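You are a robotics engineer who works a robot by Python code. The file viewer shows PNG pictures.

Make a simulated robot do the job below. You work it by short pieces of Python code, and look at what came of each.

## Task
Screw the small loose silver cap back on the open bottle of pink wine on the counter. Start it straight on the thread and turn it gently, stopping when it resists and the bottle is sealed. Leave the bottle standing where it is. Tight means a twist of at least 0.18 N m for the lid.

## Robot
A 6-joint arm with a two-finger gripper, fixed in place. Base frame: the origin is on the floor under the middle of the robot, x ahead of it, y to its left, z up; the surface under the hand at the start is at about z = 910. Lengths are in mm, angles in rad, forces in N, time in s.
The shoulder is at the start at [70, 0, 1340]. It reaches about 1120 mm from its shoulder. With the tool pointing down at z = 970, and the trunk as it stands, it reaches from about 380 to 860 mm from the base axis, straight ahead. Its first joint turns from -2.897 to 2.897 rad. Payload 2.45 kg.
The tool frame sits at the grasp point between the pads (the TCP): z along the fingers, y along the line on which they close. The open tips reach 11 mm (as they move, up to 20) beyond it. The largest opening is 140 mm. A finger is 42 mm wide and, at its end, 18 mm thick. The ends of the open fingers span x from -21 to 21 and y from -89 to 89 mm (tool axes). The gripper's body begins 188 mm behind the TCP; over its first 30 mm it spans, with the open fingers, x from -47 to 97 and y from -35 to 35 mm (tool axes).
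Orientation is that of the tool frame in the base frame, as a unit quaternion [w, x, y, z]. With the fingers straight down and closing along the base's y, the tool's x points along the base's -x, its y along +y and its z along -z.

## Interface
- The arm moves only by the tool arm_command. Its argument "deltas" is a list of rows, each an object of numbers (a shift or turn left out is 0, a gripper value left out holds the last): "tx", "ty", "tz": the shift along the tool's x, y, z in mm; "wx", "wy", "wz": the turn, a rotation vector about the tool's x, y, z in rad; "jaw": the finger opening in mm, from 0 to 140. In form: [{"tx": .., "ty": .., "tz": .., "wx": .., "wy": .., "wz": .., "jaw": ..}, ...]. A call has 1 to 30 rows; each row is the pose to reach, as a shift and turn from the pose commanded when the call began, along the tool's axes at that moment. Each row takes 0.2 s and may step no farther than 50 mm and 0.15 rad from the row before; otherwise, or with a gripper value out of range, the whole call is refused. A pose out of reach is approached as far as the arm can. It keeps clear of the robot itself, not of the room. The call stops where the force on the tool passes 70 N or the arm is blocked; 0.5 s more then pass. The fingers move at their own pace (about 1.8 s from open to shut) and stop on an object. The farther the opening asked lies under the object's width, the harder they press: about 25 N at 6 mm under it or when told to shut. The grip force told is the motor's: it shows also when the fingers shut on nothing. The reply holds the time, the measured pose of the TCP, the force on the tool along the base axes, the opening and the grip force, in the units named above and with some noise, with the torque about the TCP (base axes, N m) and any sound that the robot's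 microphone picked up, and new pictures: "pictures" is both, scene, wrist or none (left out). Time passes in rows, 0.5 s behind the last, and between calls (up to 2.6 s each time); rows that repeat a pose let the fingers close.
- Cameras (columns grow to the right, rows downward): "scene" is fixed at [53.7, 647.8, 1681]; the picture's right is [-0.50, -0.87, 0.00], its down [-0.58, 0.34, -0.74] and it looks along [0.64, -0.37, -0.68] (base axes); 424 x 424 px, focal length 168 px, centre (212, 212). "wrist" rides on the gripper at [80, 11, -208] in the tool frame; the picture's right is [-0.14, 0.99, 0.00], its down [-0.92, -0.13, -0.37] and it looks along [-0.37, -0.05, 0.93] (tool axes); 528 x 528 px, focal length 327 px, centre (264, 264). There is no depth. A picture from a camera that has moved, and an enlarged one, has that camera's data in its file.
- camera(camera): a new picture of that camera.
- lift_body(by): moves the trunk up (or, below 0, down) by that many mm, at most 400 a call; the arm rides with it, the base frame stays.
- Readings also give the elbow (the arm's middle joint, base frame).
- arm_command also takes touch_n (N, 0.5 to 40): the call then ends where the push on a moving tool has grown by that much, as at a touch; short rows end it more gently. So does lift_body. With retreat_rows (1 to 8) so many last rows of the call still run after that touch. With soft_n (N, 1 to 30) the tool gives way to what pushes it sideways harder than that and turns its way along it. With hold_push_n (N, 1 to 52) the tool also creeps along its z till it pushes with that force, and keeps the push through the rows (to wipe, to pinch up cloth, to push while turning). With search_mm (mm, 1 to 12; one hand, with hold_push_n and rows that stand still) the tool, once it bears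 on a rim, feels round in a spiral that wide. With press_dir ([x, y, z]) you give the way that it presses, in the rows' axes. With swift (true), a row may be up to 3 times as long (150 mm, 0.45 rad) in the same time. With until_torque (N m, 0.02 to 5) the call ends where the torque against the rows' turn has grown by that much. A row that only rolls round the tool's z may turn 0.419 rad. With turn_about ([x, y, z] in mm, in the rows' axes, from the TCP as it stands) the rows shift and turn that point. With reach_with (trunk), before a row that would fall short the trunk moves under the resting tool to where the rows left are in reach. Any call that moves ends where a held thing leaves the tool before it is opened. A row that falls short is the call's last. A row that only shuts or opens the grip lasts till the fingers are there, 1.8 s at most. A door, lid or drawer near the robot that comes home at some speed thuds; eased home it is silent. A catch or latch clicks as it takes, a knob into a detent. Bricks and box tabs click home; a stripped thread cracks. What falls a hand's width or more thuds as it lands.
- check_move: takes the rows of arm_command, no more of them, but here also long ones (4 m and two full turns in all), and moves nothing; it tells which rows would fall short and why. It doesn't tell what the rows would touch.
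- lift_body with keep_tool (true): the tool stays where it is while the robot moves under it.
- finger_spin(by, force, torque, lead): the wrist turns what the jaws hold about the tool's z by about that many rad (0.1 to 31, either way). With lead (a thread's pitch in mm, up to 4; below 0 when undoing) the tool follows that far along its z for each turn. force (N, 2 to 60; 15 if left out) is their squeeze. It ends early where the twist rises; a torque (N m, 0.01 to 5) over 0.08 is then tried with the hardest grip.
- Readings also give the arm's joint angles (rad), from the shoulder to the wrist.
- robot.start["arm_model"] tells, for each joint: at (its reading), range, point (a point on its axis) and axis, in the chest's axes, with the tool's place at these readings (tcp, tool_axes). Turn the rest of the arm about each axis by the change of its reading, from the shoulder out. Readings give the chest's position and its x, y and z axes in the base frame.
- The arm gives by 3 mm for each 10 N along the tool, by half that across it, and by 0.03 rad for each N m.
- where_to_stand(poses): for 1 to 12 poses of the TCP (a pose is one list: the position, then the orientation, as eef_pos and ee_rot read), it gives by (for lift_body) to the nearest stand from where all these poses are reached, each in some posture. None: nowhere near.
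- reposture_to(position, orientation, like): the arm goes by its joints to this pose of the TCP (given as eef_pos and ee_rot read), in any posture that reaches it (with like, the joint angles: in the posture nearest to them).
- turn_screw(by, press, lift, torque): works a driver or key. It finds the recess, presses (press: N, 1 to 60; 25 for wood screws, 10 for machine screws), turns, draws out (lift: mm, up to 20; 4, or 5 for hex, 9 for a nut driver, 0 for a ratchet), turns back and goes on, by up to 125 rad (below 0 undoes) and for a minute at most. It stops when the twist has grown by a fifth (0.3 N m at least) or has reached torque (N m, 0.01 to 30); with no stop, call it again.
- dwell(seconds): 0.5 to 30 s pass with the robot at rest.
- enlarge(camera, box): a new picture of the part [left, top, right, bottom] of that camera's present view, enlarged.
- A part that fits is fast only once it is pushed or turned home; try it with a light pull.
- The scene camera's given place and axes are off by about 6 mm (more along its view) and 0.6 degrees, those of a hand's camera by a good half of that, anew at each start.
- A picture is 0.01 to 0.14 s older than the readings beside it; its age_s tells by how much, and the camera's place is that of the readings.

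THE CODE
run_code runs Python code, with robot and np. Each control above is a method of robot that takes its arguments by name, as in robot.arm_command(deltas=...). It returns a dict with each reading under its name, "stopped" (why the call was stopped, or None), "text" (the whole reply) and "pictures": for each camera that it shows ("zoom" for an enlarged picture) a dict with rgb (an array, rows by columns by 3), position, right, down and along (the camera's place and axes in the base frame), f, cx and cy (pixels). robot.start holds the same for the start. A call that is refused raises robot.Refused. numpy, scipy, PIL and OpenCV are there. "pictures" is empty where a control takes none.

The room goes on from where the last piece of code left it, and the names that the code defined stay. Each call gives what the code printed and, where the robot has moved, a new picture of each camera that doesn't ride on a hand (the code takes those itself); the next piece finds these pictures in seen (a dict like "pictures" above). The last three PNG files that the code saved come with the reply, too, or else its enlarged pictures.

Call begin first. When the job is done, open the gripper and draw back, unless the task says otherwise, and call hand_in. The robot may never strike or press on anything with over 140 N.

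Request:
begin()

```text
The code runs in /workdir/runs/start0.
clock: 0.0
eef_pos: [546.6, 108.2, 1368.3]
ee_rot: [0.0, 0.0, 1.0, 0.0]
contact_force: [-0.2, -0.7, -0.3]
ft_torque: [0.0, 0.0, 0.04]
finger_gap: 140.1
finger_force: 0.1
joint angles: [-0.222, 0.164, 0.0, 1.655, 0.0, 1.323, 0.222]
elbow: [173.0, 26.3, 1744.7]
trunk travel left (down, up): [-150.0, 80.0]
chest position: [39.8, -0.3, 1339.4]
chest axes: [[1.0, 0.0, 0.0], [0.0, 1.0, 0.0], [0.0, 0.0, 1.0]]
at 0 s; pictures: scene
```

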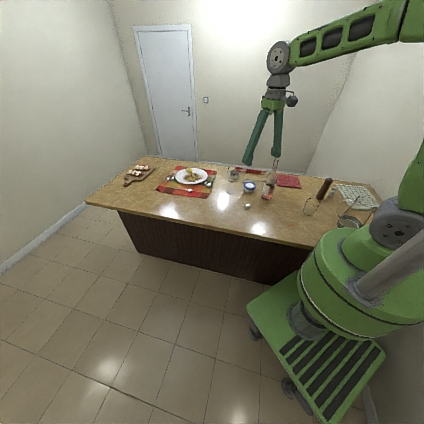

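```python
from PIL import Image
import json
print({k:v for k,v in robot.start.items() if k not in ('pictures',)})
def save(p,name,scale=1):
    im=Image.fromarray(np.asarray(p['rgb']).astype(np.uint8))
    if scale!=1: im=im.resize((int(im.width*scale),int(im.height*scale)),Image.LANCZOS)
    im.save(name)
r=robot.camera(camera='wrist'); w0=r['pictures']['wrist']; save(w0,'w0.png',1.5)
print({k:v for k,v in w0.items() if k!='rgb'})
r=robot.enlarge(camera='scene',box=[220,145,300,225]); z0=r['pictures']['zoom']; save(z0,'z0.png')
print({k:v for k,v in z0.items() if k!='rgb'}, z0['rgb'].shape)
r=robot.enlarge(camera='scene',box=[190,90,400,300]); z1=r['pictures']['zoom']; save(z1,'z1.png')
```

```text
{'stopped': None, 'text': 'clock: 0.0\neef_pos: [546.6, 108.2, 1368.3]\nee_rot: [0.0, 0.0, 1.0, 0.0]\ncontact_force: [-0.2, -0.7, -0.3]\nft_torque: [0.0, 0.0, 0.04]\nfinger_gap: 140.1\nfinger_force: 0.1\njoint angles: [-0.222, 0.164, 0.0, 1.655, 0.0, 1.323, 0.222]\nelbow: [173.0, 26.3, 1744.7]\ntrunk travel left (down, up): [-150.0, 80.0]\nchest position: [39.8, -0.3, 1339.4]\nchest axes: [[1.0, 0.0, 0.0], [0.0, 1.0, 0.0], [0.0, 0.0, 1.0]]', 'clock': 0.0, 'eef_pos': [546.6, 108.2, 1368.3], 'ee_rot': [0.0, 0.0, 1.0, 0.0], 'contact_force': [-0.2, -0.7, -0.3], 'ft_torque': [0.0, 0.0, 0.04], 'finger_gap': 140.1, 'finger_force': 0.1, 'joint angles': [-0.222, 0.164, 0.0, 1.655, 0.0, 1.323, 0.222], 'elbow': [173.0, 26.3, 1744.7], 'trunk travel left (down, up)': [-150.0, 80.0], 'chest position': [39.8, -0.3, 1339.4], 'chest axes': [[1.0, 0.0, 0.0], [0.0, 1.0, 0.0], [0.0, 0.0, 1.0]], 'arm_model': {'at': [-0.22131, 0.16441, 0.0, 1.65387, 0.0, 1.32348, 0.22131], 'range': [[-2.86234, 2.86234], [-1.46608, 2.05949], [0.0, 0.0], [0.03491, 2.56563], [-2.86234, 2.86234], [-2.00713, 2.00713],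 [-3.00197, 3.00197]], 'point': [[30.0, 0.0, -175.0], [30.0, 0.0, 0.0], [49.9, 4.5, 123.1], [135.0, 23.6, 403.8], [260.8, 51.9, 412.6], [507.8, 107.5, 348.6], [507.8, 107.5, 278.6]], 'axis': [[0.0, 0.0, -1.0], [-0.2194, 0.9756, 0.0], [0.0, 0.0, 0.0], [-0.2194, 0.9756, 0.0], [0.9459, 0.2127, -0.2449], [-0.2194, 0.9756, 0.0], [0.0, 0.0, -1.0]], 'slides': [False, False, False, False, False, False, False], 'tcp': [507.8, 107.4, 28.6], 'tool_axes': [[-1.0, 0.0001, 0.0], [0.0001, 1.0, 0.0], [0.0, 0.0, -1.0]]}}
{'position': array([ 468.3,  118.3, 1576.9]), 'right': array([1.382e-01, 9.904e-01, 6.000e-04]), 'down': array([ 0.9204, -0.1286,  0.3695]), 'along': array([ 0.366 , -0.0505, -0.9293]), 'f': 327.0, 'cx': 264.0, 'cy': 264.0, 'age_s': 0.13}
{'position': array([  53.7,  647.8, 1681. ]), 'right': array([-0.5002, -0.8659,  0.    ]), 'down': array([-0.5846,  0.3377, -0.7377]), 'along': array([ 0.6388, -0.369 , -0.6751]), 'f': 888.4, 'cx': -42.4, 'cy': 355.1, 'age_s': 0.111} (424, 424, 3)
at 0 s; pictures: w0.png, z0.png, z1.png
```

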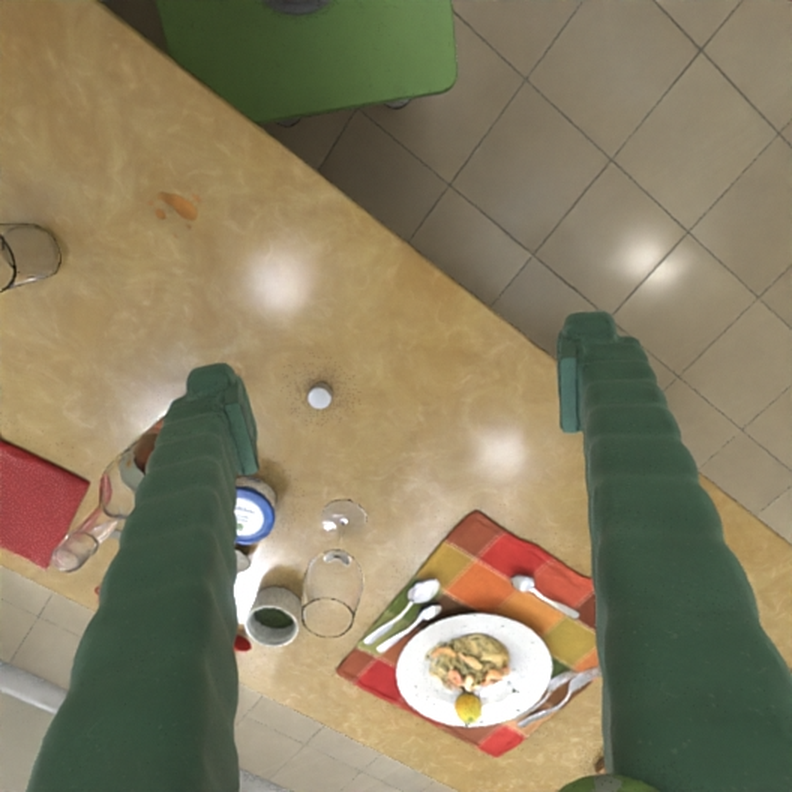

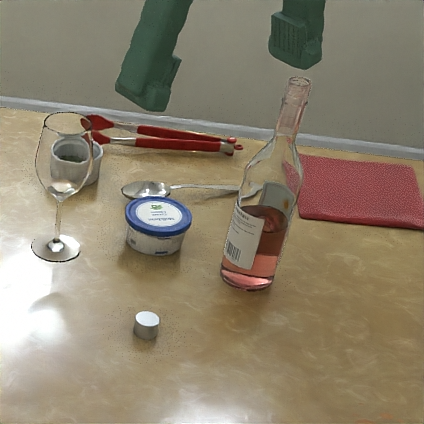

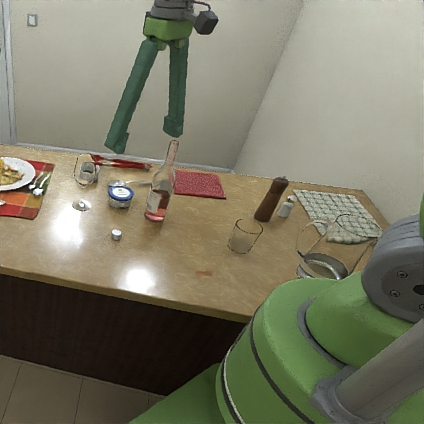

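```python
from scipy.spatial.transform import Rotation as Rot
def ray(p,u,v):
    d=np.array(p['along'])+np.array(p['right'])*(u-p['cx'])/p['f']+np.array(p['down'])*(v-p['cy'])/p['f']
    return np.array(p['position'],float), d/np.linalg.norm(d)
def tri(rays):
    A=np.zeros((3,3));b=np.zeros(3)
    for o,d in rays:
        M=np.eye(3)-np.outer(d,d);A+=M;b+=M@o
    x=np.linalg.solve(A,b)
    return x,[float(np.linalg.norm(np.cross(x-o,d))) for o,d in rays]
def onz(p,u,v,z):
    o,d=ray(p,u,v);return o+d*(z-o[2])/d[2]
def proj(p,X):
    v=np.array(X)-p['position'];z=v@p['along']
    return np.array([p['cx']+p['f']*(v@p['right'])/z,p['cy']+p['f']*(v@p['down'])/z])
np.set_printoptions(precision=3,suppress=True)
print('cap top',tri([ray(w0,213,264.7),ray(z0,147,318)]))
print('bottle top',tri([ray(w0,66/1.5,558/1.5),ray(z0,299,81)]))
print('bottle base',onz(z0,246,275,910))
r=robot.enlarge(camera='wrist',box=[20,260,140,390]); z=r['pictures']['zoom']; save(z,'a.png',1.5)
r=robot.enlarge(camera='wrist',box=[183,235,243,295]); z=r['pictures']['zoom']; save(z,'b.png',1.5)
r=robot.enlarge(camera='scene',box=[258,152,294,188]); z=r['pictures']['zoom']; save(z,'c.png',1.5)
```

```text
cap top (array([715.797, -27.991, 914.203]), [0.32450563364847507, 0.324505633648201])
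bottle top (array([ 751.592, -251.899, 1182.034]), [1.569426695040632, 1.569426695040474])
bottle base [ 724.037 -214.359  910.   ]
at 0 s; pictures: a.png, b.png, c.png
```

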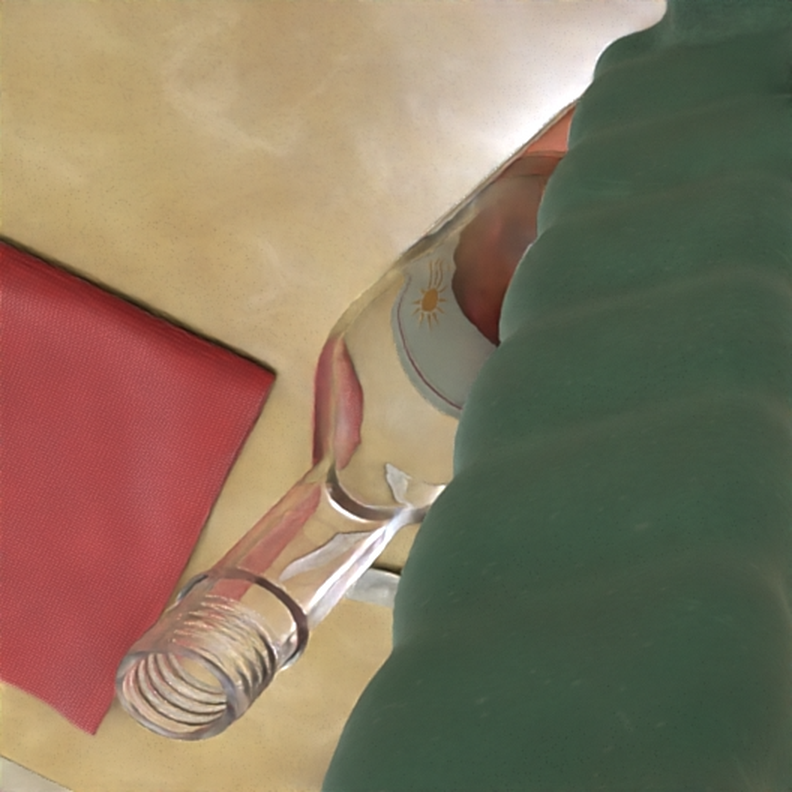

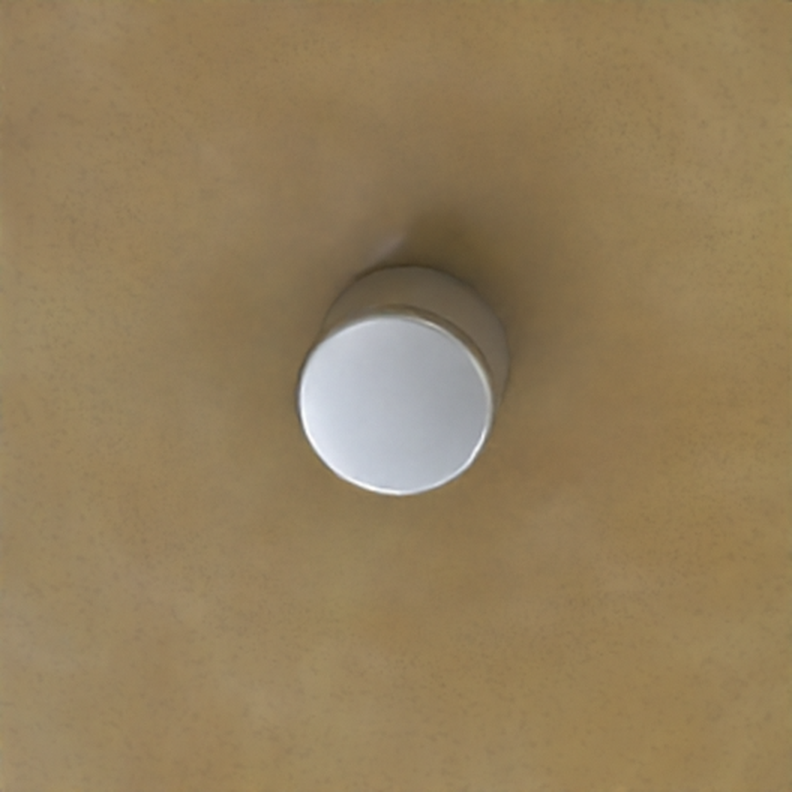

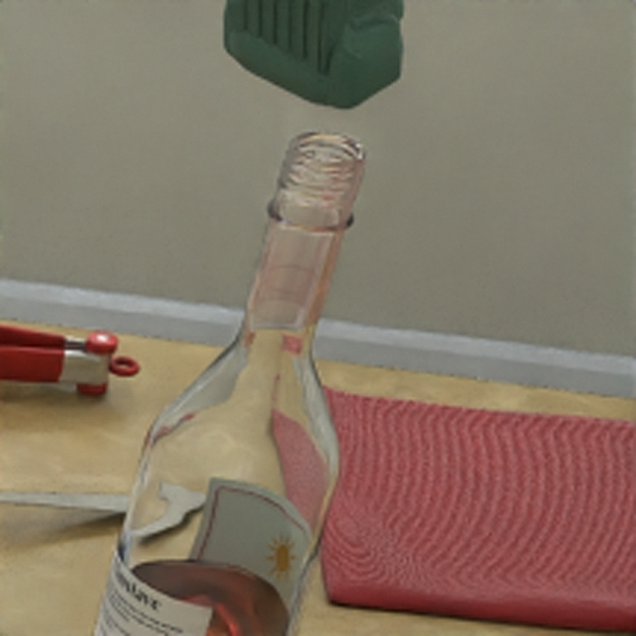

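```python
def q2R(q): return Rot.from_quat([q[1],q[2],q[3],q[0]])
def R2q(R):
    q=R.as_quat(); return [float(q[3]),float(q[0]),float(q[1]),float(q[2])]
R0=q2R([0,0,1,0])
def Rdown(yaw): return Rot.from_euler('z',yaw)*R0   # yaw about base z (ccw from above)
state={'r':robot.start}
def upd(r):
    if 'eef_pos' in r: state['r']=r
    return r
def cur():
    r=state['r']; return np.array(r['eef_pos'],float), q2R(r['ee_rot'])
def brief(r):
    p=np.array(r['eef_pos']);R=q2R(r['ee_rot'])
    e=(R*R0.inv()).as_euler('ZYX')
    print('pos',p,'yaw,pitch,roll',e,'F',r['contact_force'],'T',r['ft_torque'],'gap',r['finger_gap'],'gf',r['finger_force'],'j7',r['joint angles'][-1],'stop',r['stopped'])
def mkrows(P,R,step=30,astep=0.12,jaw=None,hold=0):
    p0,Rc=cur()
    dp=Rc.inv().apply(np.array(P,float)-p0); w=(Rc.inv()*R).as_rotvec()
    n=max(1,int(np.ceil(max(np.linalg.norm(dp)/step,np.linalg.norm(w)/astep))))
    rows=[]
    for i in list(range(1,n+1))+[n]*hold:
        s=i/n
        d=dict(tx=dp[0]*s,ty=dp[1]*s,tz=dp[2]*s,wx=w[0]*s,wy=w[1]*s,wz=w[2]*s)
        d={k:float(v) for k,v in d.items()}
        if jaw is not None:d['jaw']=jaw
        rows.append(d)
    return rows
def go(P,R,step=30,astep=0.12,jaw=None,hold=1,**kw):
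    rows=mkrows(P,R,step,astep,jaw,hold)
    assert len(rows)<=30,len(rows)
    r=upd(robot.arm_command(deltas=rows,**kw)); brief(r); return r
for P in ([716,-28,910],[750,-250,1200],[750,-250,1260],[750,-250,1320],[700,-240,1320]):
    print(P,robot.check_move(deltas=mkrows(P,R0,step=4000))['text'])
print(robot.where_to_stand(poses=[[716,-28,910,0,0,1,0],[750,-250,1200,0,0,1,0],[750,-250,1280,0,0,1,0]])['text'])
```

```text
[716, -28, 910] every row is in reach
[750, -250, 1200] every row is in reach
[750, -250, 1260] every row is in reach
[750, -250, 1320] every row is in reach
[700, -240, 1320] every row is in reach
by: None
at 0 s; pictures: scene
```

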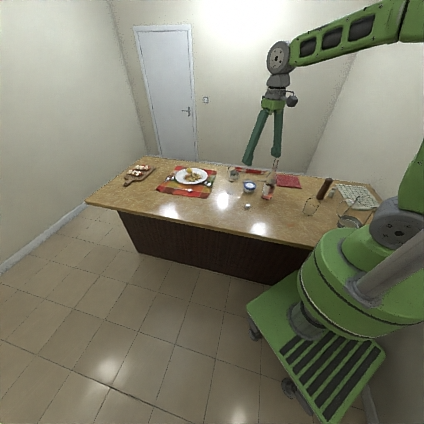

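```python
go([745,-248,1310],Rdown(0),step=35,hold=2)
def shot(X,name=None,half=45,scale=1.5):
    r=robot.camera(camera='wrist'); p=r['pictures']['wrist']
    u,v=proj(p,X)
    l=int(np.clip(u-half,0,528-2*half));t=int(np.clip(v-half,0,528-2*half))
    r2=robot.enlarge(camera='wrist',box=[l,t,l+2*half,t+2*half]); z=r2['pictures']['zoom']
    z['pose']=cur()
    if name: save(z,name,scale)
    return p,z
B=np.array([751,-251,1185.])
p,z=shot(B,'a.png'); save(p,'b.png',1.5)
bviews=[z]
print({k:v for k,v in z.items() if k!='rgb'},z['rgb'].shape)
print(state['r']['text'])
```

```text
pos [ 746.2 -247.5 1312.1] yaw,pitch,roll [0. 0. 0.] F [0.9, 0.1, 0.0] T [-0.07, 0.03, 0.04] gap 140.1 gf 0.1 j7 -0.351 stop None
{'position': array([ 665.5, -236.8, 1517.7]), 'right': array([0.138, 0.99 , 0.   ]), 'down': array([ 0.921, -0.129,  0.368]), 'along': array([ 0.364, -0.05 , -0.93 ]), 'f': 1918.3, 'cx': 281.6, 'cy': 504.5, 'age_s': 0.106, 'pose': (array([ 746.2, -247.5, 1312.1]), Rotation.from_matrix(array([[-1.,  0.,  0.],
                            [ 0.,  1.,  0.],
                            [ 0.,  0., -1.]])))} (528, 528, 3)
clock: 3.3
eef_pos: [746.2, -247.5, 1312.1]
ee_rot: [0.0, 0.0, 1.0, 0.0]
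contact_force: [0.9, 0.1, 0.0]
mean force: [0.19, -0.38, 0.11]
ft_torque: [-0.07, 0.03, 0.04]
finger_gap: 140.1
finger_force: 0.1
joint angles: [0.351, 0.843, 0.0, 0.716, 0.0, 1.585, -0.351]
elbow: [385.9, -116.8, 1586.0]
joints allow a turn about the tool's z of: [3.316, -2.618]
trunk travel left (down, up): [-150.0, 80.0]
chest position: [39.6, -0.1, 1339.4]
chest axes: [[1.0, 0.0, 0.0002], [0.0, 1.0, -0.0002], [-0.0002, 0.0002, 1.0]]
at 3 s; pictures: scene, a.png, b.png
```

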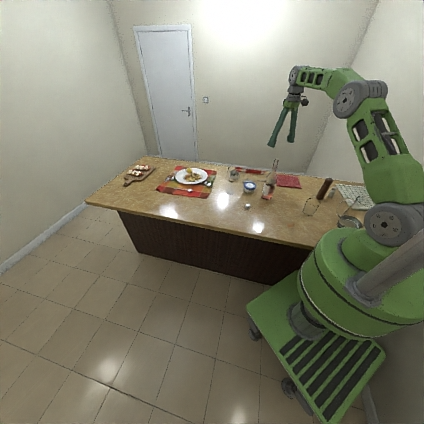

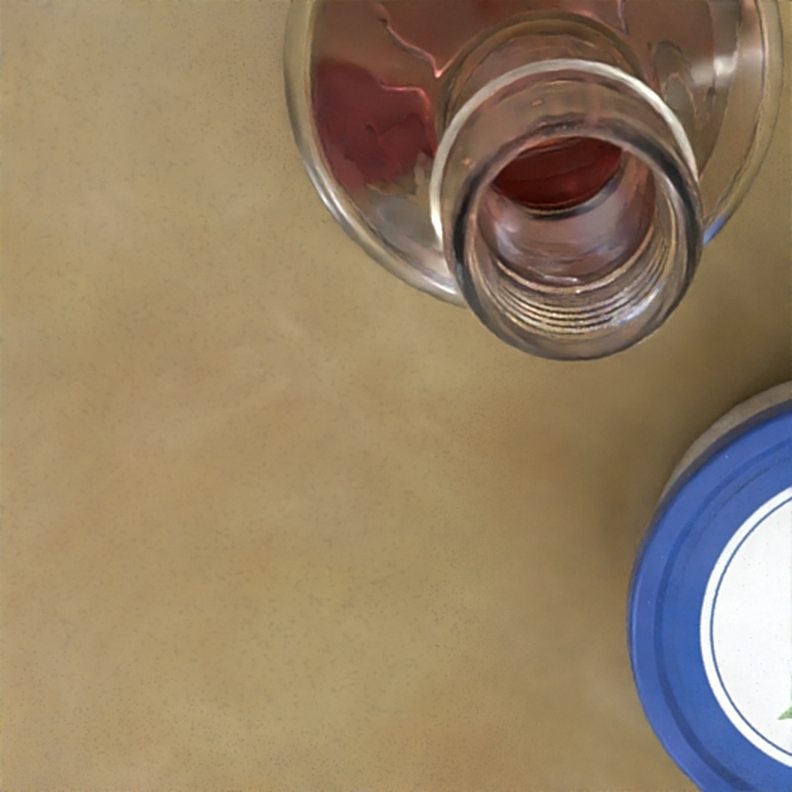

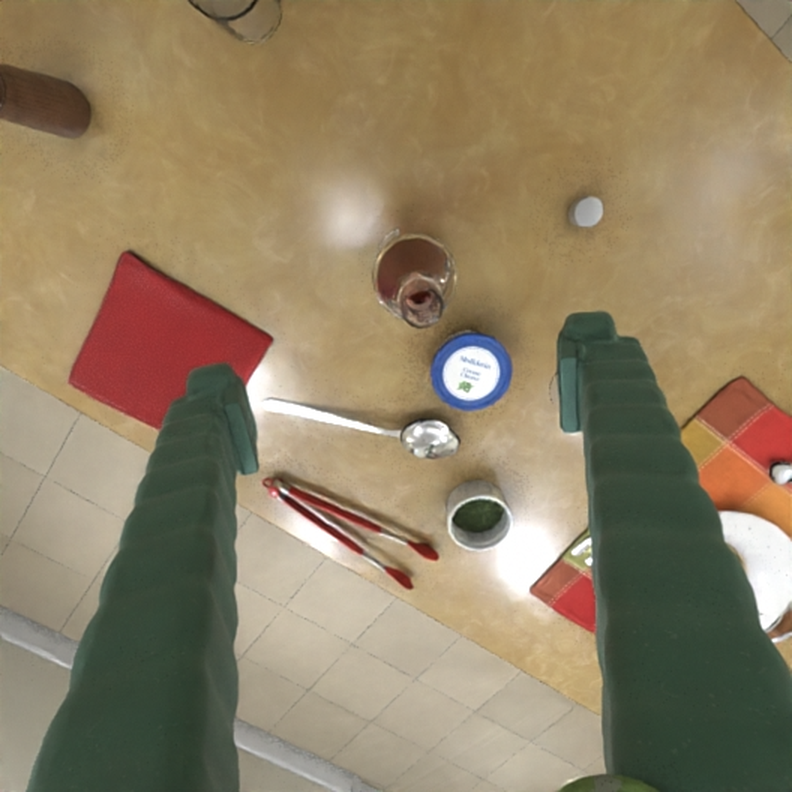

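```python
rs=[ray(bviews[0],578/1.5,240/1.5),ray(w0,20+177/792*120 if False else 45.9,260+695/792*130)]
print(tri(rs))
print(tri([rs[0],ray(z0,299,81)]))
print('cap',tri([ray(p,589/1.5,211/1.5),ray(w0,213,265.5)]))
print(proj(p,B), proj(bviews[0],B))
print('scene img', z0['position'])
```

```text
(array([ 732.166, -227.284, 1208.847]), [2.8739209231372076, 2.8739209231370695])
(array([ 733.377, -227.674, 1195.023]), [1.0945427393367007, 1.0945427393367833])
cap (array([706.532, -24.559, 936.744]), [2.501659179064916, 2.501659179064942])
[261.694 223.873] [268.072 269.103]
scene img [  53.7  647.8 1681. ]
at 3 s; pictures: none, as the robot has not moved
```

```python
B=np.array([733,-227.5,1200.])
full=[p]
for i,yaw in enumerate([1.5,0,-1.5]):
    go([733,-227.5,1275],Rdown(yaw),astep=0.14,hold=3)
    p,z=shot(B,f'v{i}.png',half=44); bviews.append(z); full.append(p)
    print(proj(z,B)*1.5)
```

```text
pos [ 731.4 -229.  1272.6] yaw,pitch,roll [1.503 0.    0.006] F [0.5, 0.4, -1.1] T [-0.02, -0.01, 0.0] gap 140.1 gf 0.1 j7 -1.834 stop None
[403.75  401.938]
pos [ 734.1 -227.  1276.5] yaw,pitch,roll [-0.004 -0.008  0.   ] F [-0.5, -0.4, 0.2] T [0.01, -0.02, 0.03] gap 140.1 gf 0.0 j7 -0.326 stop None
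[404.21  403.008]
pos [ 733.  -228.6 1272.2] yaw,pitch,roll [-1.499  0.001  0.001] F [-0.3, 0.0, 0.5] T [-0.03, 0.05, -0.02] gap 140.1 gf 0.0 j7 1.169 stop None
[397.909 404.192]
at 12 s; pictures: scene, v0.png, v1.png, v2.png
```

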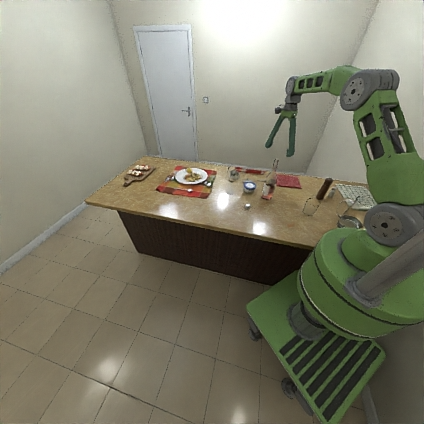

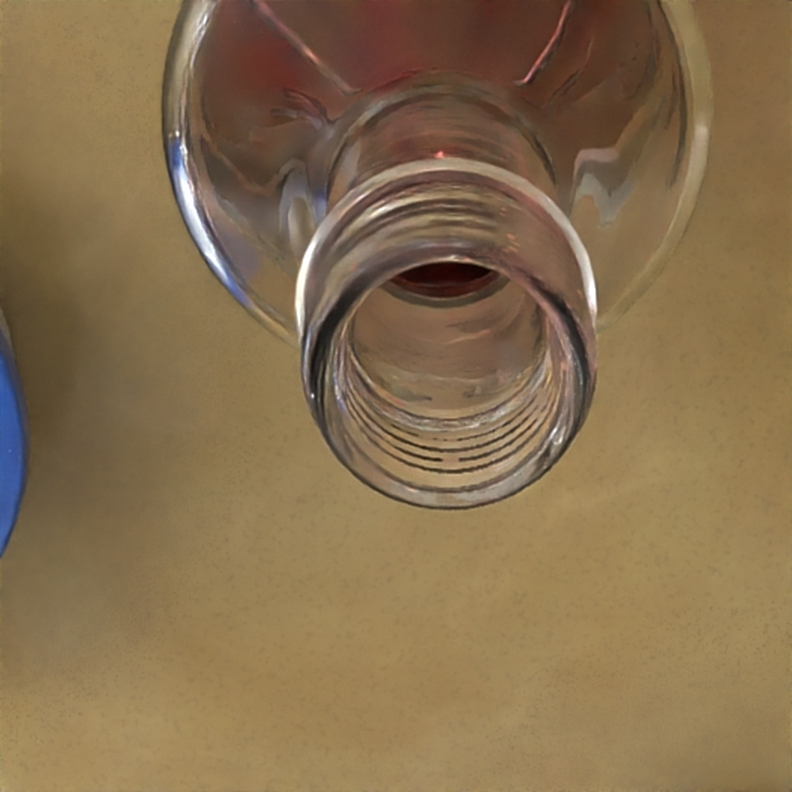

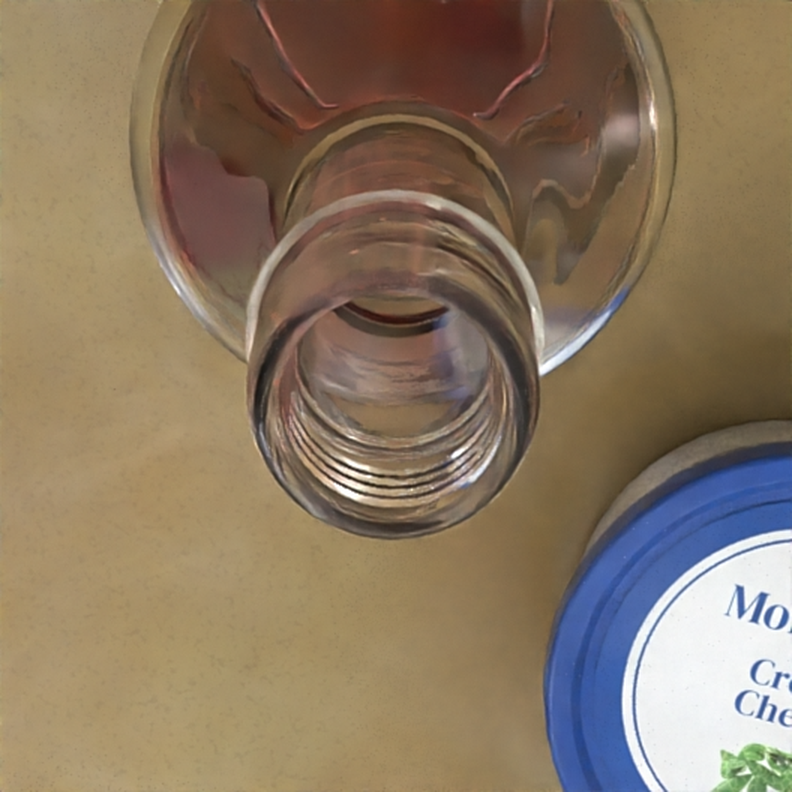

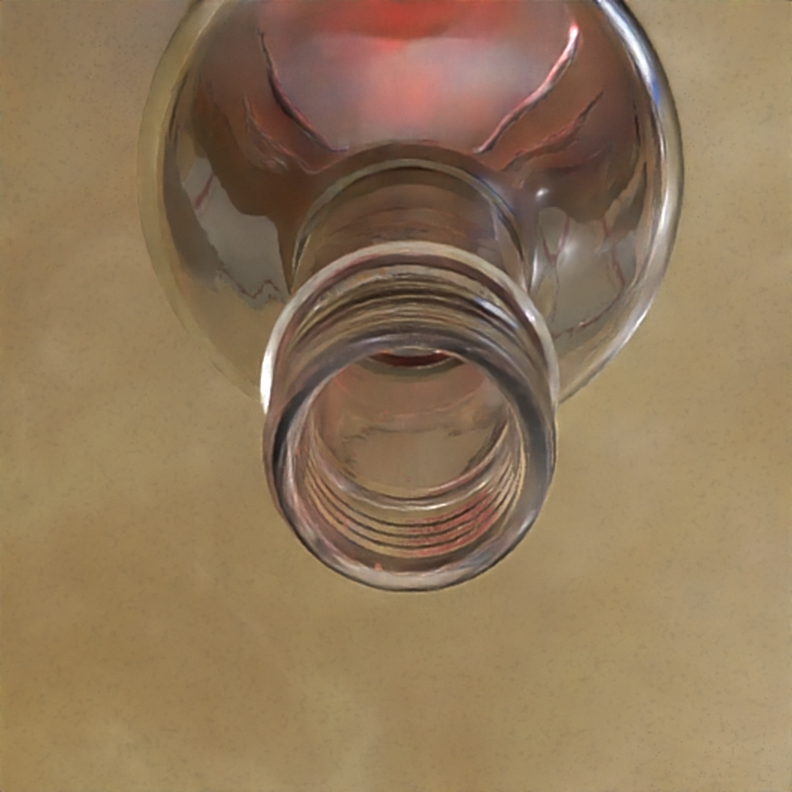

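```python
for i in range(5):
    r=upd(robot.dwell(seconds=0.5)); print(r['eef_pos'],r['ee_rot'],r['joint angles'],r['chest position'],r.get('mean force'),r['ft_torque'])
for i in range(4):
    r=robot.camera(camera='wrist'); p=r['pictures']['wrist']; print(p['position'],p['along'],p['right'],[k for k in r])
print(r['text'])
for z in bviews: print(z['position'],z['pose'][0],z['pose'][1].inv().apply(z['position']-z['pose'][0]))
```

```text
[733.0, -228.6, 1272.1] [0.0, 0.681, 0.732, 0.0] [0.332, 0.761, 0.0, 0.967, -0.002, 1.412, 1.168] [39.8, -0.3, 1339.4] [-0.29, -0.17, 0.02] [0.01, 0.0, -0.01]
[733.0, -228.6, 1272.1] [0.0, 0.681, 0.732, 0.0] [0.332, 0.761, 0.0, 0.967, -0.002, 1.412, 1.168] [39.8, -0.3, 1339.4] [0.03, -0.37, 0.21] [-0.02, 0.01, -0.01]
[733.0, -228.6, 1272.1] [0.0, 0.681, 0.732, 0.001] [0.332, 0.761, 0.0, 0.967, -0.002, 1.412, 1.168] [39.8, -0.3, 1339.4] [-0.25, 0.11, -0.06] [0.0, 0.02, -0.01]
[733.0, -228.6, 1272.1] [0.0, 0.681, 0.732, 0.0] [0.332, 0.761, 0.0, 0.967, -0.002, 1.412, 1.168] [39.8, -0.3, 1339.4] [0.22, 0.48, 0.31] [0.03, -0.01, 0.0]
[733.0, -228.6, 1272.1] [0.0, 0.681, 0.732, 0.0] [0.332, 0.761, 0.0, 0.967, -0.002, 1.412, 1.168] [39.8, -0.3, 1339.4] [0.25, -0.07, 0.25] [-0.02, -0.02, 0.04]
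[ 738.6 -146.9 1480.3] [-0.023 -0.369 -0.929] [ 0.998 -0.064  0.001] ['stopped', 'text', 'taken', 'pictures']
[ 738.6 -146.9 1480.3] [-0.023 -0.369 -0.929] [ 0.998 -0.064  0.001] ['stopped', 'text', 'taken', 'pictures']
[ 738.6 -146.9 1480.3] [-0.023 -0.369 -0.929] [ 0.998 -0.064  0.001] ['stopped', 'text', 'taken', 'pictures']
[ 738.6 -146.9 1480.3] [-0.023 -0.369 -0.929] [ 0.998 -0.064  0.001] ['stopped', 'text', 'taken', 'pictures']
taken
[ 665.5 -236.8 1517.7] [ 746.2 -247.5 1312.1] [  80.7   10.7 -205.6]
[ 715.9 -307.7 1479.9] [ 731.4 -229.  1272.6] [  79.61    11.299 -207.224]
[ 653.3 -214.8 1482.1] [ 734.1 -227.  1276.5] [  79.201   11.88  -206.24 ]
[ 738.7 -147.  1480.3] [ 733.  -228.6 1272.2] [  81.26    11.873 -207.972]
at 15 s; pictures: scene
```

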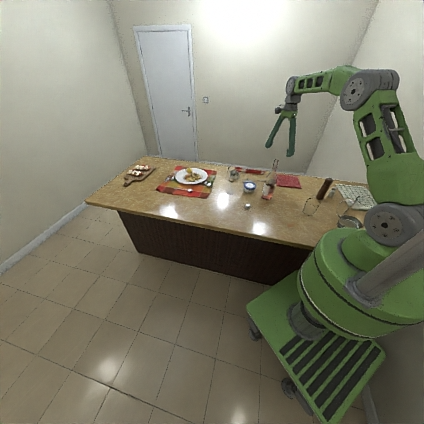

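```python
import cv2
from scipy.optimize import least_squares
from scipy.ndimage import map_coordinates, gaussian_filter
cs=[(578,241),(449,372),(394.5,405),(409.5,455)]
rs=[ray(z,c[0]/1.5,c[1]/1.5) for z,c in zip(bviews,cs)]
print(tri(rs)); print(tri(rs[1:]))
# edge points on the far half of the rim
def edgepts(z,c,rad,angs,w=10):
    g=gaussian_filter(z['rgb'].astype(float),(1,1,0))
    out=[]
    for a in angs:
        d=np.array([np.cos(a),np.sin(a)])
        r0=1/np.sqrt((d[0]/rad[0])**2+(d[1]/rad[1])**2)
        t=np.arange(r0-w,r0+w,0.25)
        P=np.array(c)[None]+t[:,None]*d
        v=np.stack([map_coordinates(g[...,k],[P[:,1],P[:,0]],order=1) for k in range(3)],1)
        s=v[:,0]+v[:,1]-0.6*v[:,2]
        gr=np.gradient(s)
        out.append(P[np.argmax(gr)])
    return np.array(out)
rads=[(125,120),(147,138),(145.5,135),(146.5,137)]
E=[edgepts(z,np.array(c)/1.5,np.array(rd)/1.5,np.linspace(0.3,np.pi-0.3,40),w=5) for z,c,rd in zip(bviews,cs,rads)]
for z,e in zip(bviews,E):
    P=np.array([onz(z,u+0.5,v+0.5,1197) for u,v in e])[:,:2]
    f=least_squares(lambda x:np.linalg.norm(P-x[:2],axis=1)-x[2],[733,-227,14],loss='soft_l1',f_scale=0.1)
    print(f.x,np.std(f.fun))
```

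```text
(array([ 730.96 , -229.698, 1204.985]), [1.2497553367272103, 3.376077956998024, 1.6364963706495328, 3.3036852036215496])
(array([ 731.123, -230.106, 1204.958]), [3.412180303855333, 1.9631492055093884, 2.991252567110705])
[ 731.805 -228.672   14.022] 0.05196328530202106
[ 728.158 -228.522   14.24 ] 0.057025043137756165
[ 734.017 -228.862   14.126] 0.12060265087358789
[ 733.818 -234.351   14.087] 0.04096338626987851
at 15 s; pictures: none, as the robot has not moved
```

```python
B=np.array([731,-231,1200.])
go([731,-231,1275],Rdown(-3.0),astep=0.14,hold=3)
p,z=shot(B,'v0.png',half=44); bviews.append(z); full.append(p)
go([731,-231,1275],Rdown(0),astep=0.145,hold=3)
p,z=shot(B,'v1.png',half=44); bviews.append(z); full.append(p)
# reference picture of the bottle's label and place
r=robot.enlarge(camera='scene',box=[248,155,296,203]); ref_scene=r['pictures']['zoom']; save(ref_scene,'ref.png',1.8)
print('glass base',onz(w0,345/1.5,518/1.5,912),'glass rim',tri([ray(w0,328/1.5,617/1.5),ray(z0,68,124)]))
print('tub',tri([ray(full[0],471/1.5,370/1.5),ray(z0,158,213)]))
```

```text
pos [ 730.6 -231.  1276.5] yaw,pitch,roll [-2.999  0.    -0.004] F [0.9, 0.7, -0.1] T [-0.02, -0.02, -0.01] gap 140.1 gf 0.1 j7 2.663 stop None
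pos [ 730.7 -229.9 1275.4] yaw,pitch,roll [-0.002  0.002 -0.002] F [0.2, -0.9, 0.0] T [0.0, -0.03, 0.03] gap 140.1 gf 0.0 j7 -0.333 stop None
glass base [929.234 -28.949 912.   ] glass rim (array([ 944.312,  -38.019, 1094.744]), [4.153826844622746, 4.153826844622549])
tub (array([ 870.893, -170.486,  943.963]), [2.003055119302676, 2.0030551193028985])
at 22 s; pictures: scene, v0.png, v1.png, ref.png
```

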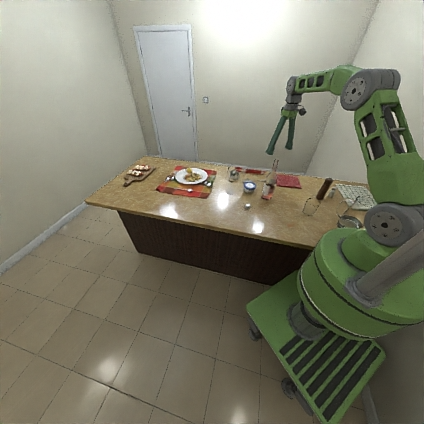

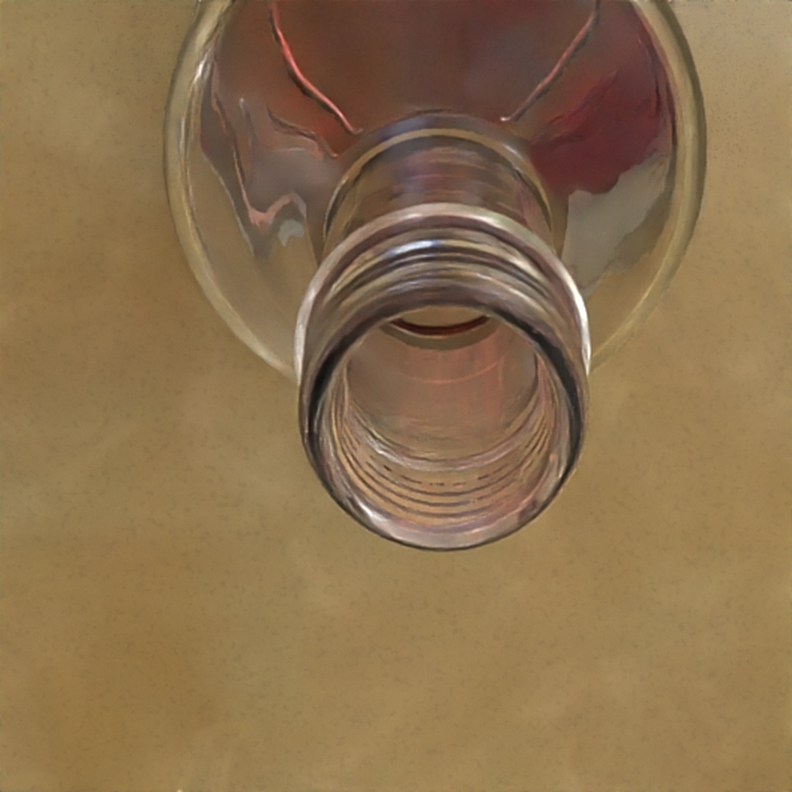

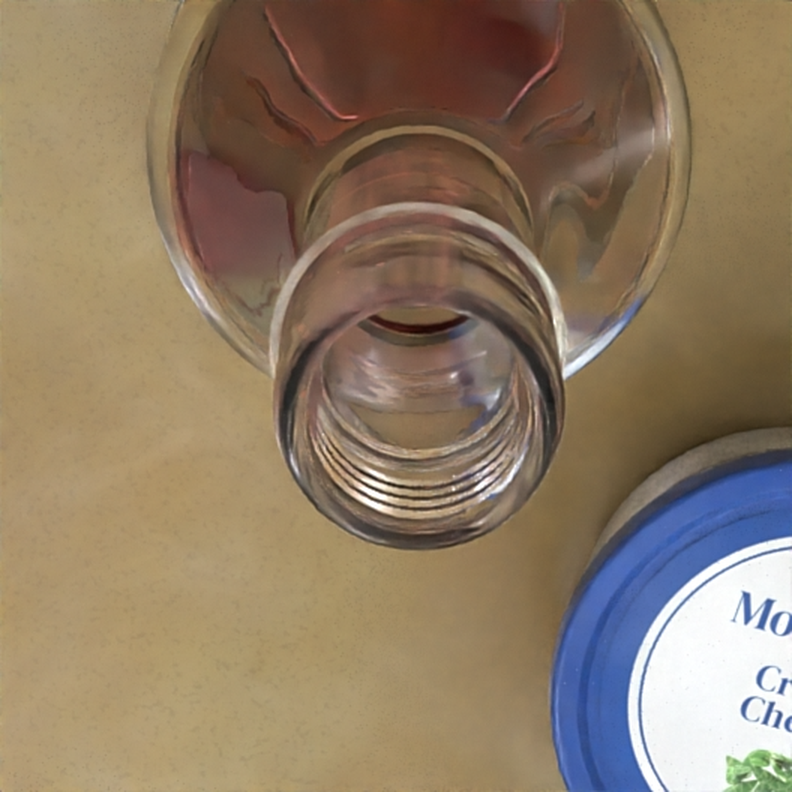

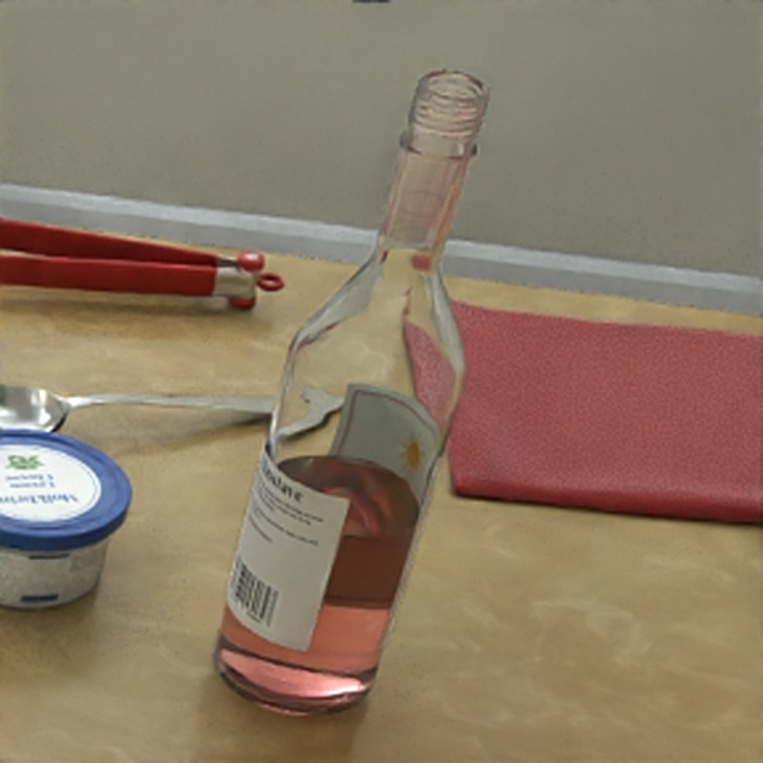

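```python
cs+= [(444,417),(418.5,415)]; rads+=[(145,134),(145.5,135)]
E=[edgepts(z,np.array(c)/1.5,np.array(rd)/1.5,np.linspace(0.3,np.pi-0.3,40),w=5) for z,c,rd in zip(bviews,cs,rads)]
def circ(P,x0):
    f=least_squares(lambda x:np.linalg.norm(P-x[:2],axis=1)-x[2],x0,loss='soft_l1',f_scale=0.1); return f.x,np.std(f.fun)
for z,e in zip(bviews,E):
    P=np.array([onz(z,u+0.5,v+0.5,1200) for u,v in e])[:,:2]
    off=z['pose'][1].inv().apply(z['position']-z['pose'][0])
    Rc=z['pose'][1].inv().apply(np.array([z['right'],z['down'],z['along']]))
    print(circ(P,[733,-227,14]),off,Rc[2],Rc[0])
go([711,-27,1275],Rdown(0),step=40,hold=0)
C=np.array([711,-27,930.]); cviews=[]
for i,yaw in enumerate([1.5,0,-1.5]):
    if i==0: go([711,-27,1000],Rdown(0),step=35,hold=0,jaw=70)
    go([711,-27,1000],Rdown(yaw),astep=0.14,hold=3)
    p,z=shot(C,f'v{i}.png',half=44); cviews.append(z)
```

```text
(array([ 731.185, -228.748,   13.891]), np.float64(0.05147680192240017)) [  80.7   10.7 -205.6] [-0.364 -0.05   0.93 ] [-0.138  0.99  -0.   ]
(array([ 728.027, -229.362,   14.089]), np.float64(0.05640291541311892)) [  79.61    11.299 -207.224] [-0.366 -0.054  0.929] [-0.136  0.991  0.004]
(array([ 733.168, -228.714,   13.977]), np.float64(0.11931660431074642)) [  79.201   11.88  -206.24 ] [-0.363 -0.049  0.931] [-0.137  0.991 -0.001]
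(array([ 733.87 , -233.426,   13.938]), np.float64(0.040527758200633625)) [  81.26    11.873 -207.972] [-0.367 -0.051  0.929] [-0.138  0.991  0.   ]
(array([ 729.258, -235.617,   13.95 ]), np.float64(0.07530766600213738)) [  80.468   11.189 -207.223] [-0.367 -0.05   0.929] [-0.137  0.991 -0.   ]
(array([ 733.011, -229.379,   14.038]), np.float64(0.15736709127524123)) [  80.036   10.526 -207.062] [-0.367 -0.05   0.929] [-0.136  0.991 -0.   ]
pos [ 711.6  -26.9 1276. ] yaw,pitch,roll [-0.002 -0.002 -0.006] F [-0.4, 0.6, 0.2] T [0.04, 0.0, -0.01] gap 140.1 gf 0.0 j7 -0.035 stop None
pos [710.9 -27.2 999.8] yaw,pitch,roll [-0.002  0.004  0.004] F [0.4, -0.6, -0.6] T [-0.03, -0.02, -0.03] gap 69.4 gf 0.1 j7 -0.049 stop None
pos [711.3 -26.5 999.1] yaw,pitch,roll [ 1.503 -0.001  0.001] F [-0.5, 0.4, 0.1] T [0.0, 0.0, 0.0] gap 69.4 gf 0.0 j7 -1.546 stop None
pos [711.6 -26.3 998.6] yaw,pitch,roll [ 0.002 -0.002 -0.002] F [0.6, 0.8, 0.8] T [-0.02, 0.0, 0.01] gap 69.4 gf 0.1 j7 -0.04 stop None
pos [ 709.2  -27.3 1001.3] yaw,pitch,roll [-1.501  0.003  0.003] F [0.3, 0.4, -0.5] T [0.0, 0.02, -0.01] gap 69.4 gf 0.1 j7 1.454 stop None
at 35 s; pictures: scene, v0.png, v1.png, v2.png
```

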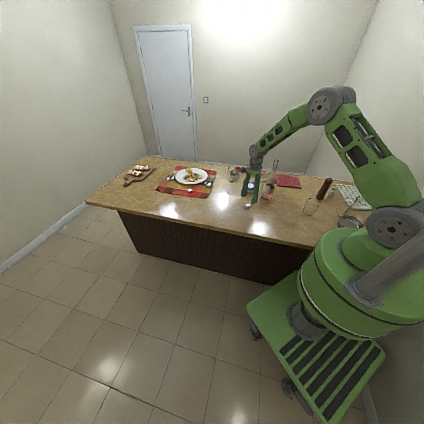

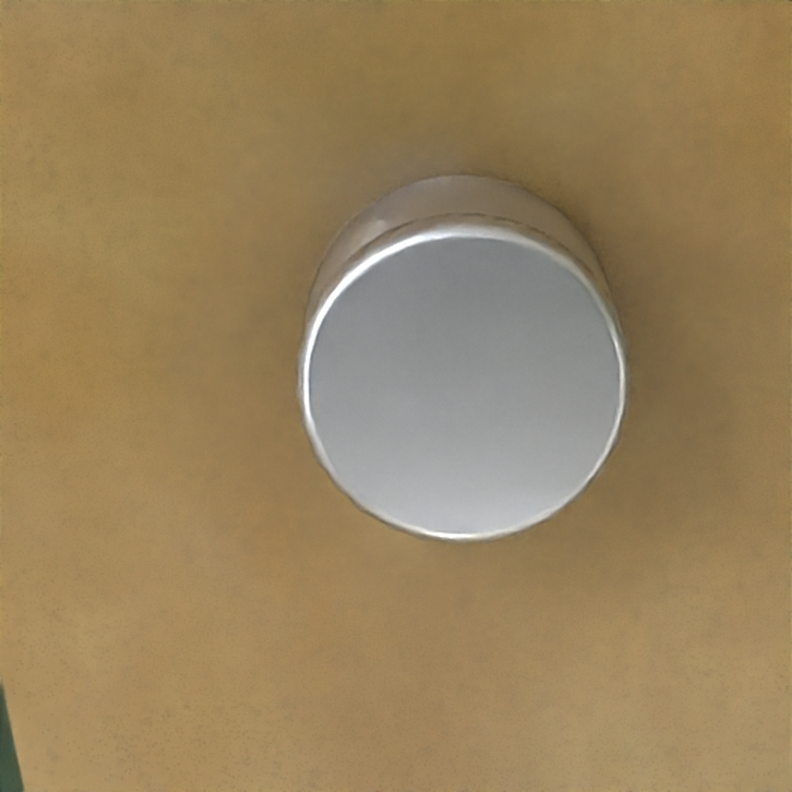

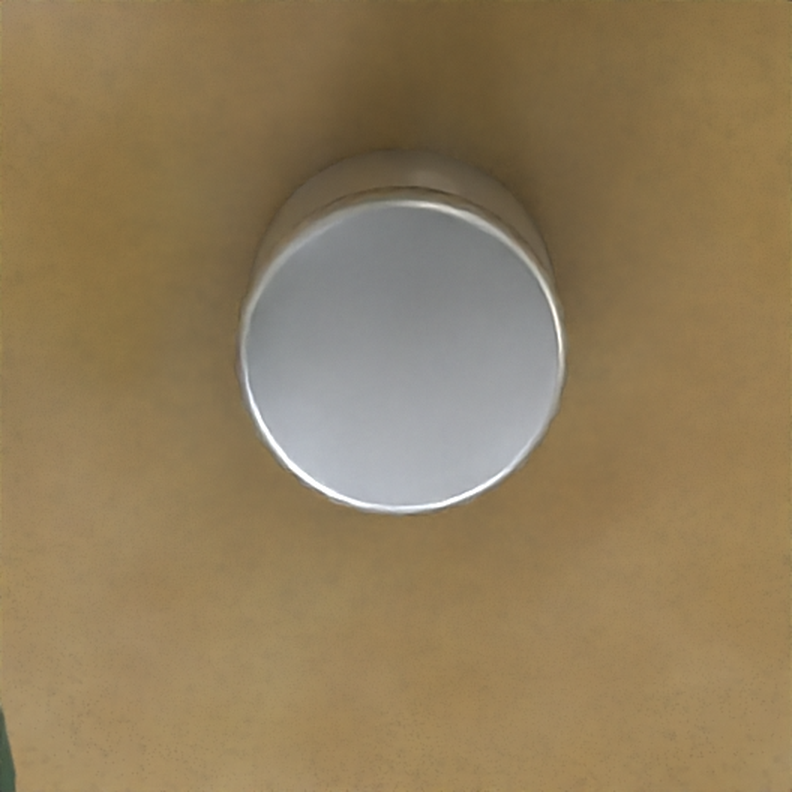

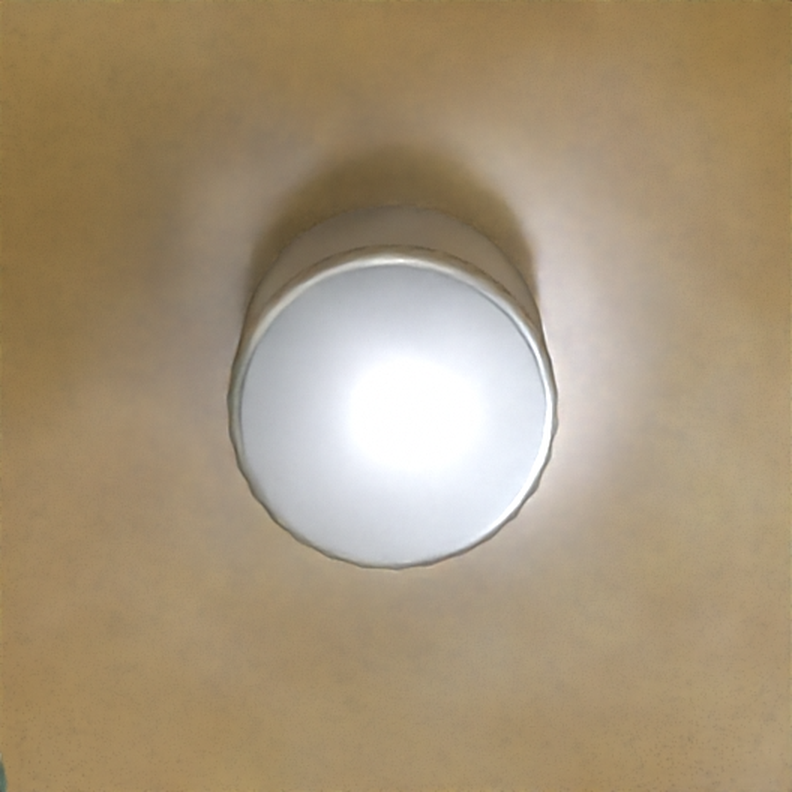

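```python
cc=[(463,385),(401,357),(393,414)]
def eefcam(z):
    z=dict(z); z['position']=z['pose'][0]+z['pose'][1].apply([80,11,-208]); return z
def solve(views,pts,zz,conv=lambda z:z):
    A=[];b=[]
    for z,c in zip(views,pts):
        P=onz(conv(z),c[0],c[1],zz)[:2]; R=z['pose'][1].as_matrix()[:2,:2]
        A.append(np.hstack([np.eye(2),R]));b.append(P)
    A=np.vstack(A);b=np.hstack(b);x=np.linalg.lstsq(A,b,rcond=None)[0]
    return x,(A@x-b)
for conv in (lambda z:z,eefcam):
    print('cap',solve(cviews,np.array(cc)/1.5,930,conv))
    pts=[]
    for z,e in zip(bviews,E):
        P=np.array([onz(z,u+0.5,v+0.5,1200) for u,v in e])[:,:2]; x,_=circ(P,[733,-227,14]); pts.append(proj(z,[x[0],x[1],1200]))
    print('bottle',solve(bviews,pts,1200,conv))
bpts=pts
z=cviews[1]
print('dia',np.linalg.norm(onz(z,237/1.5,357/1.5,930)-onz(z,566/1.5,357/1.5,930)))
c=onz(z,401/1.5,357/1.5,930)
for h in (16,18,20,22,24): print(h,proj(z,c+[-15.5,2,-h])*1.5)
```

```text
cap (array([706.896, -28.401,  -0.121,   2.457]), array([-0.135, -0.661,  0.803,  0.572, -0.668,  0.089]))
bottle (array([ 730.665, -231.924,   -1.907,    3.057]), array([ 1.399, -0.151, -0.279, -0.449, -0.608, -0.179, -0.008, -0.137,
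       -0.051,  0.405, -0.453,  0.512]))
cap (array([706.7  , -27.959,  -1.089,   2.134]), array([ 0.216,  0.413, -0.642, -0.227,  0.427, -0.187]))
bottle (array([ 730.468, -232.104,   -2.469,    2.866]), array([ 0.569, -0.884, -0.556,  0.112,  0.077,  0.41 ,  0.425,  0.435,
       -0.116,  0.228, -0.398, -0.301]))
dia 31.829415550153303
16 [399.821 161.542]
18 [399.829 157.334]
20 [399.837 153.177]
22 [399.844 149.073]
24 [399.852 145.019]
at 35 s; pictures: none, as the robot has not moved
```

```python
C=np.array([706.8,-28.2,931.])
go([706.8,-28.2,965],Rdown(-1.5),jaw=48,hold=3)
p,z=shot(C,'v0.png',half=80)
r=go([706.8,-28.2,920],Rdown(-1.5),step=3,hold=0,touch_n=3)
print(r['text'])
p,z=shot(C,'v1.png',half=80)
r=robot.enlarge(camera='scene',box=[230,185,266,221]); save(r['pictures']['zoom'],'v2.png',1.8)
```

```text
pos [706.4 -27.6 964.2] yaw,pitch,roll [-1.501 -0.003 -0.006] F [-0.3, 0.5, -0.2] T [-0.03, -0.01, -0.01] gap 48.0 gf 0.1 j7 1.464 stop None
pos [706.6 -29.2 930.4] yaw,pitch,roll [-1.5   -0.002  0.004] F [-1.5, 0.0, 2.3] T [0.02, 0.08, -0.04] gap 48.0 gf 0.5 j7 1.457 stop stopped in row 14: the force on the tool changed by as much as was asked; the commanded pose now lies on the row's line, as far along as the tool got
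clock: 39.1
eef_pos: [706.6, -29.2, 930.4]
ee_rot: [0.002, 0.682, 0.732, 0.001]
contact_force: [-1.5, 0.0, 2.3]
ft_torque: [0.02, 0.08, -0.04]
finger_gap: 48.0
finger_force: 0.5
joint angles: [0.044, 1.0, 0.0, 1.492, -0.002, 0.644, 1.457]
elbow: [442.1, -17.2, 1531.1]
joints allow a turn about the tool's z of: [1.571, -4.363]
trunk travel left (down, up): [-150.0, 80.0]
chest position: [39.7, -0.3, 1339.4]
chest axes: [[1.0, 0.0, 0.0001], [0.0, 1.0, 0.0], [-0.0001, 0.0, 1.0]]
stopped in row 14: the force on the tool changed by as much as was asked; the commanded pose now lies on the row's line, as far along as the tool got
at 39 s; pictures: scene, v0.png, v1.png, v2.png
```

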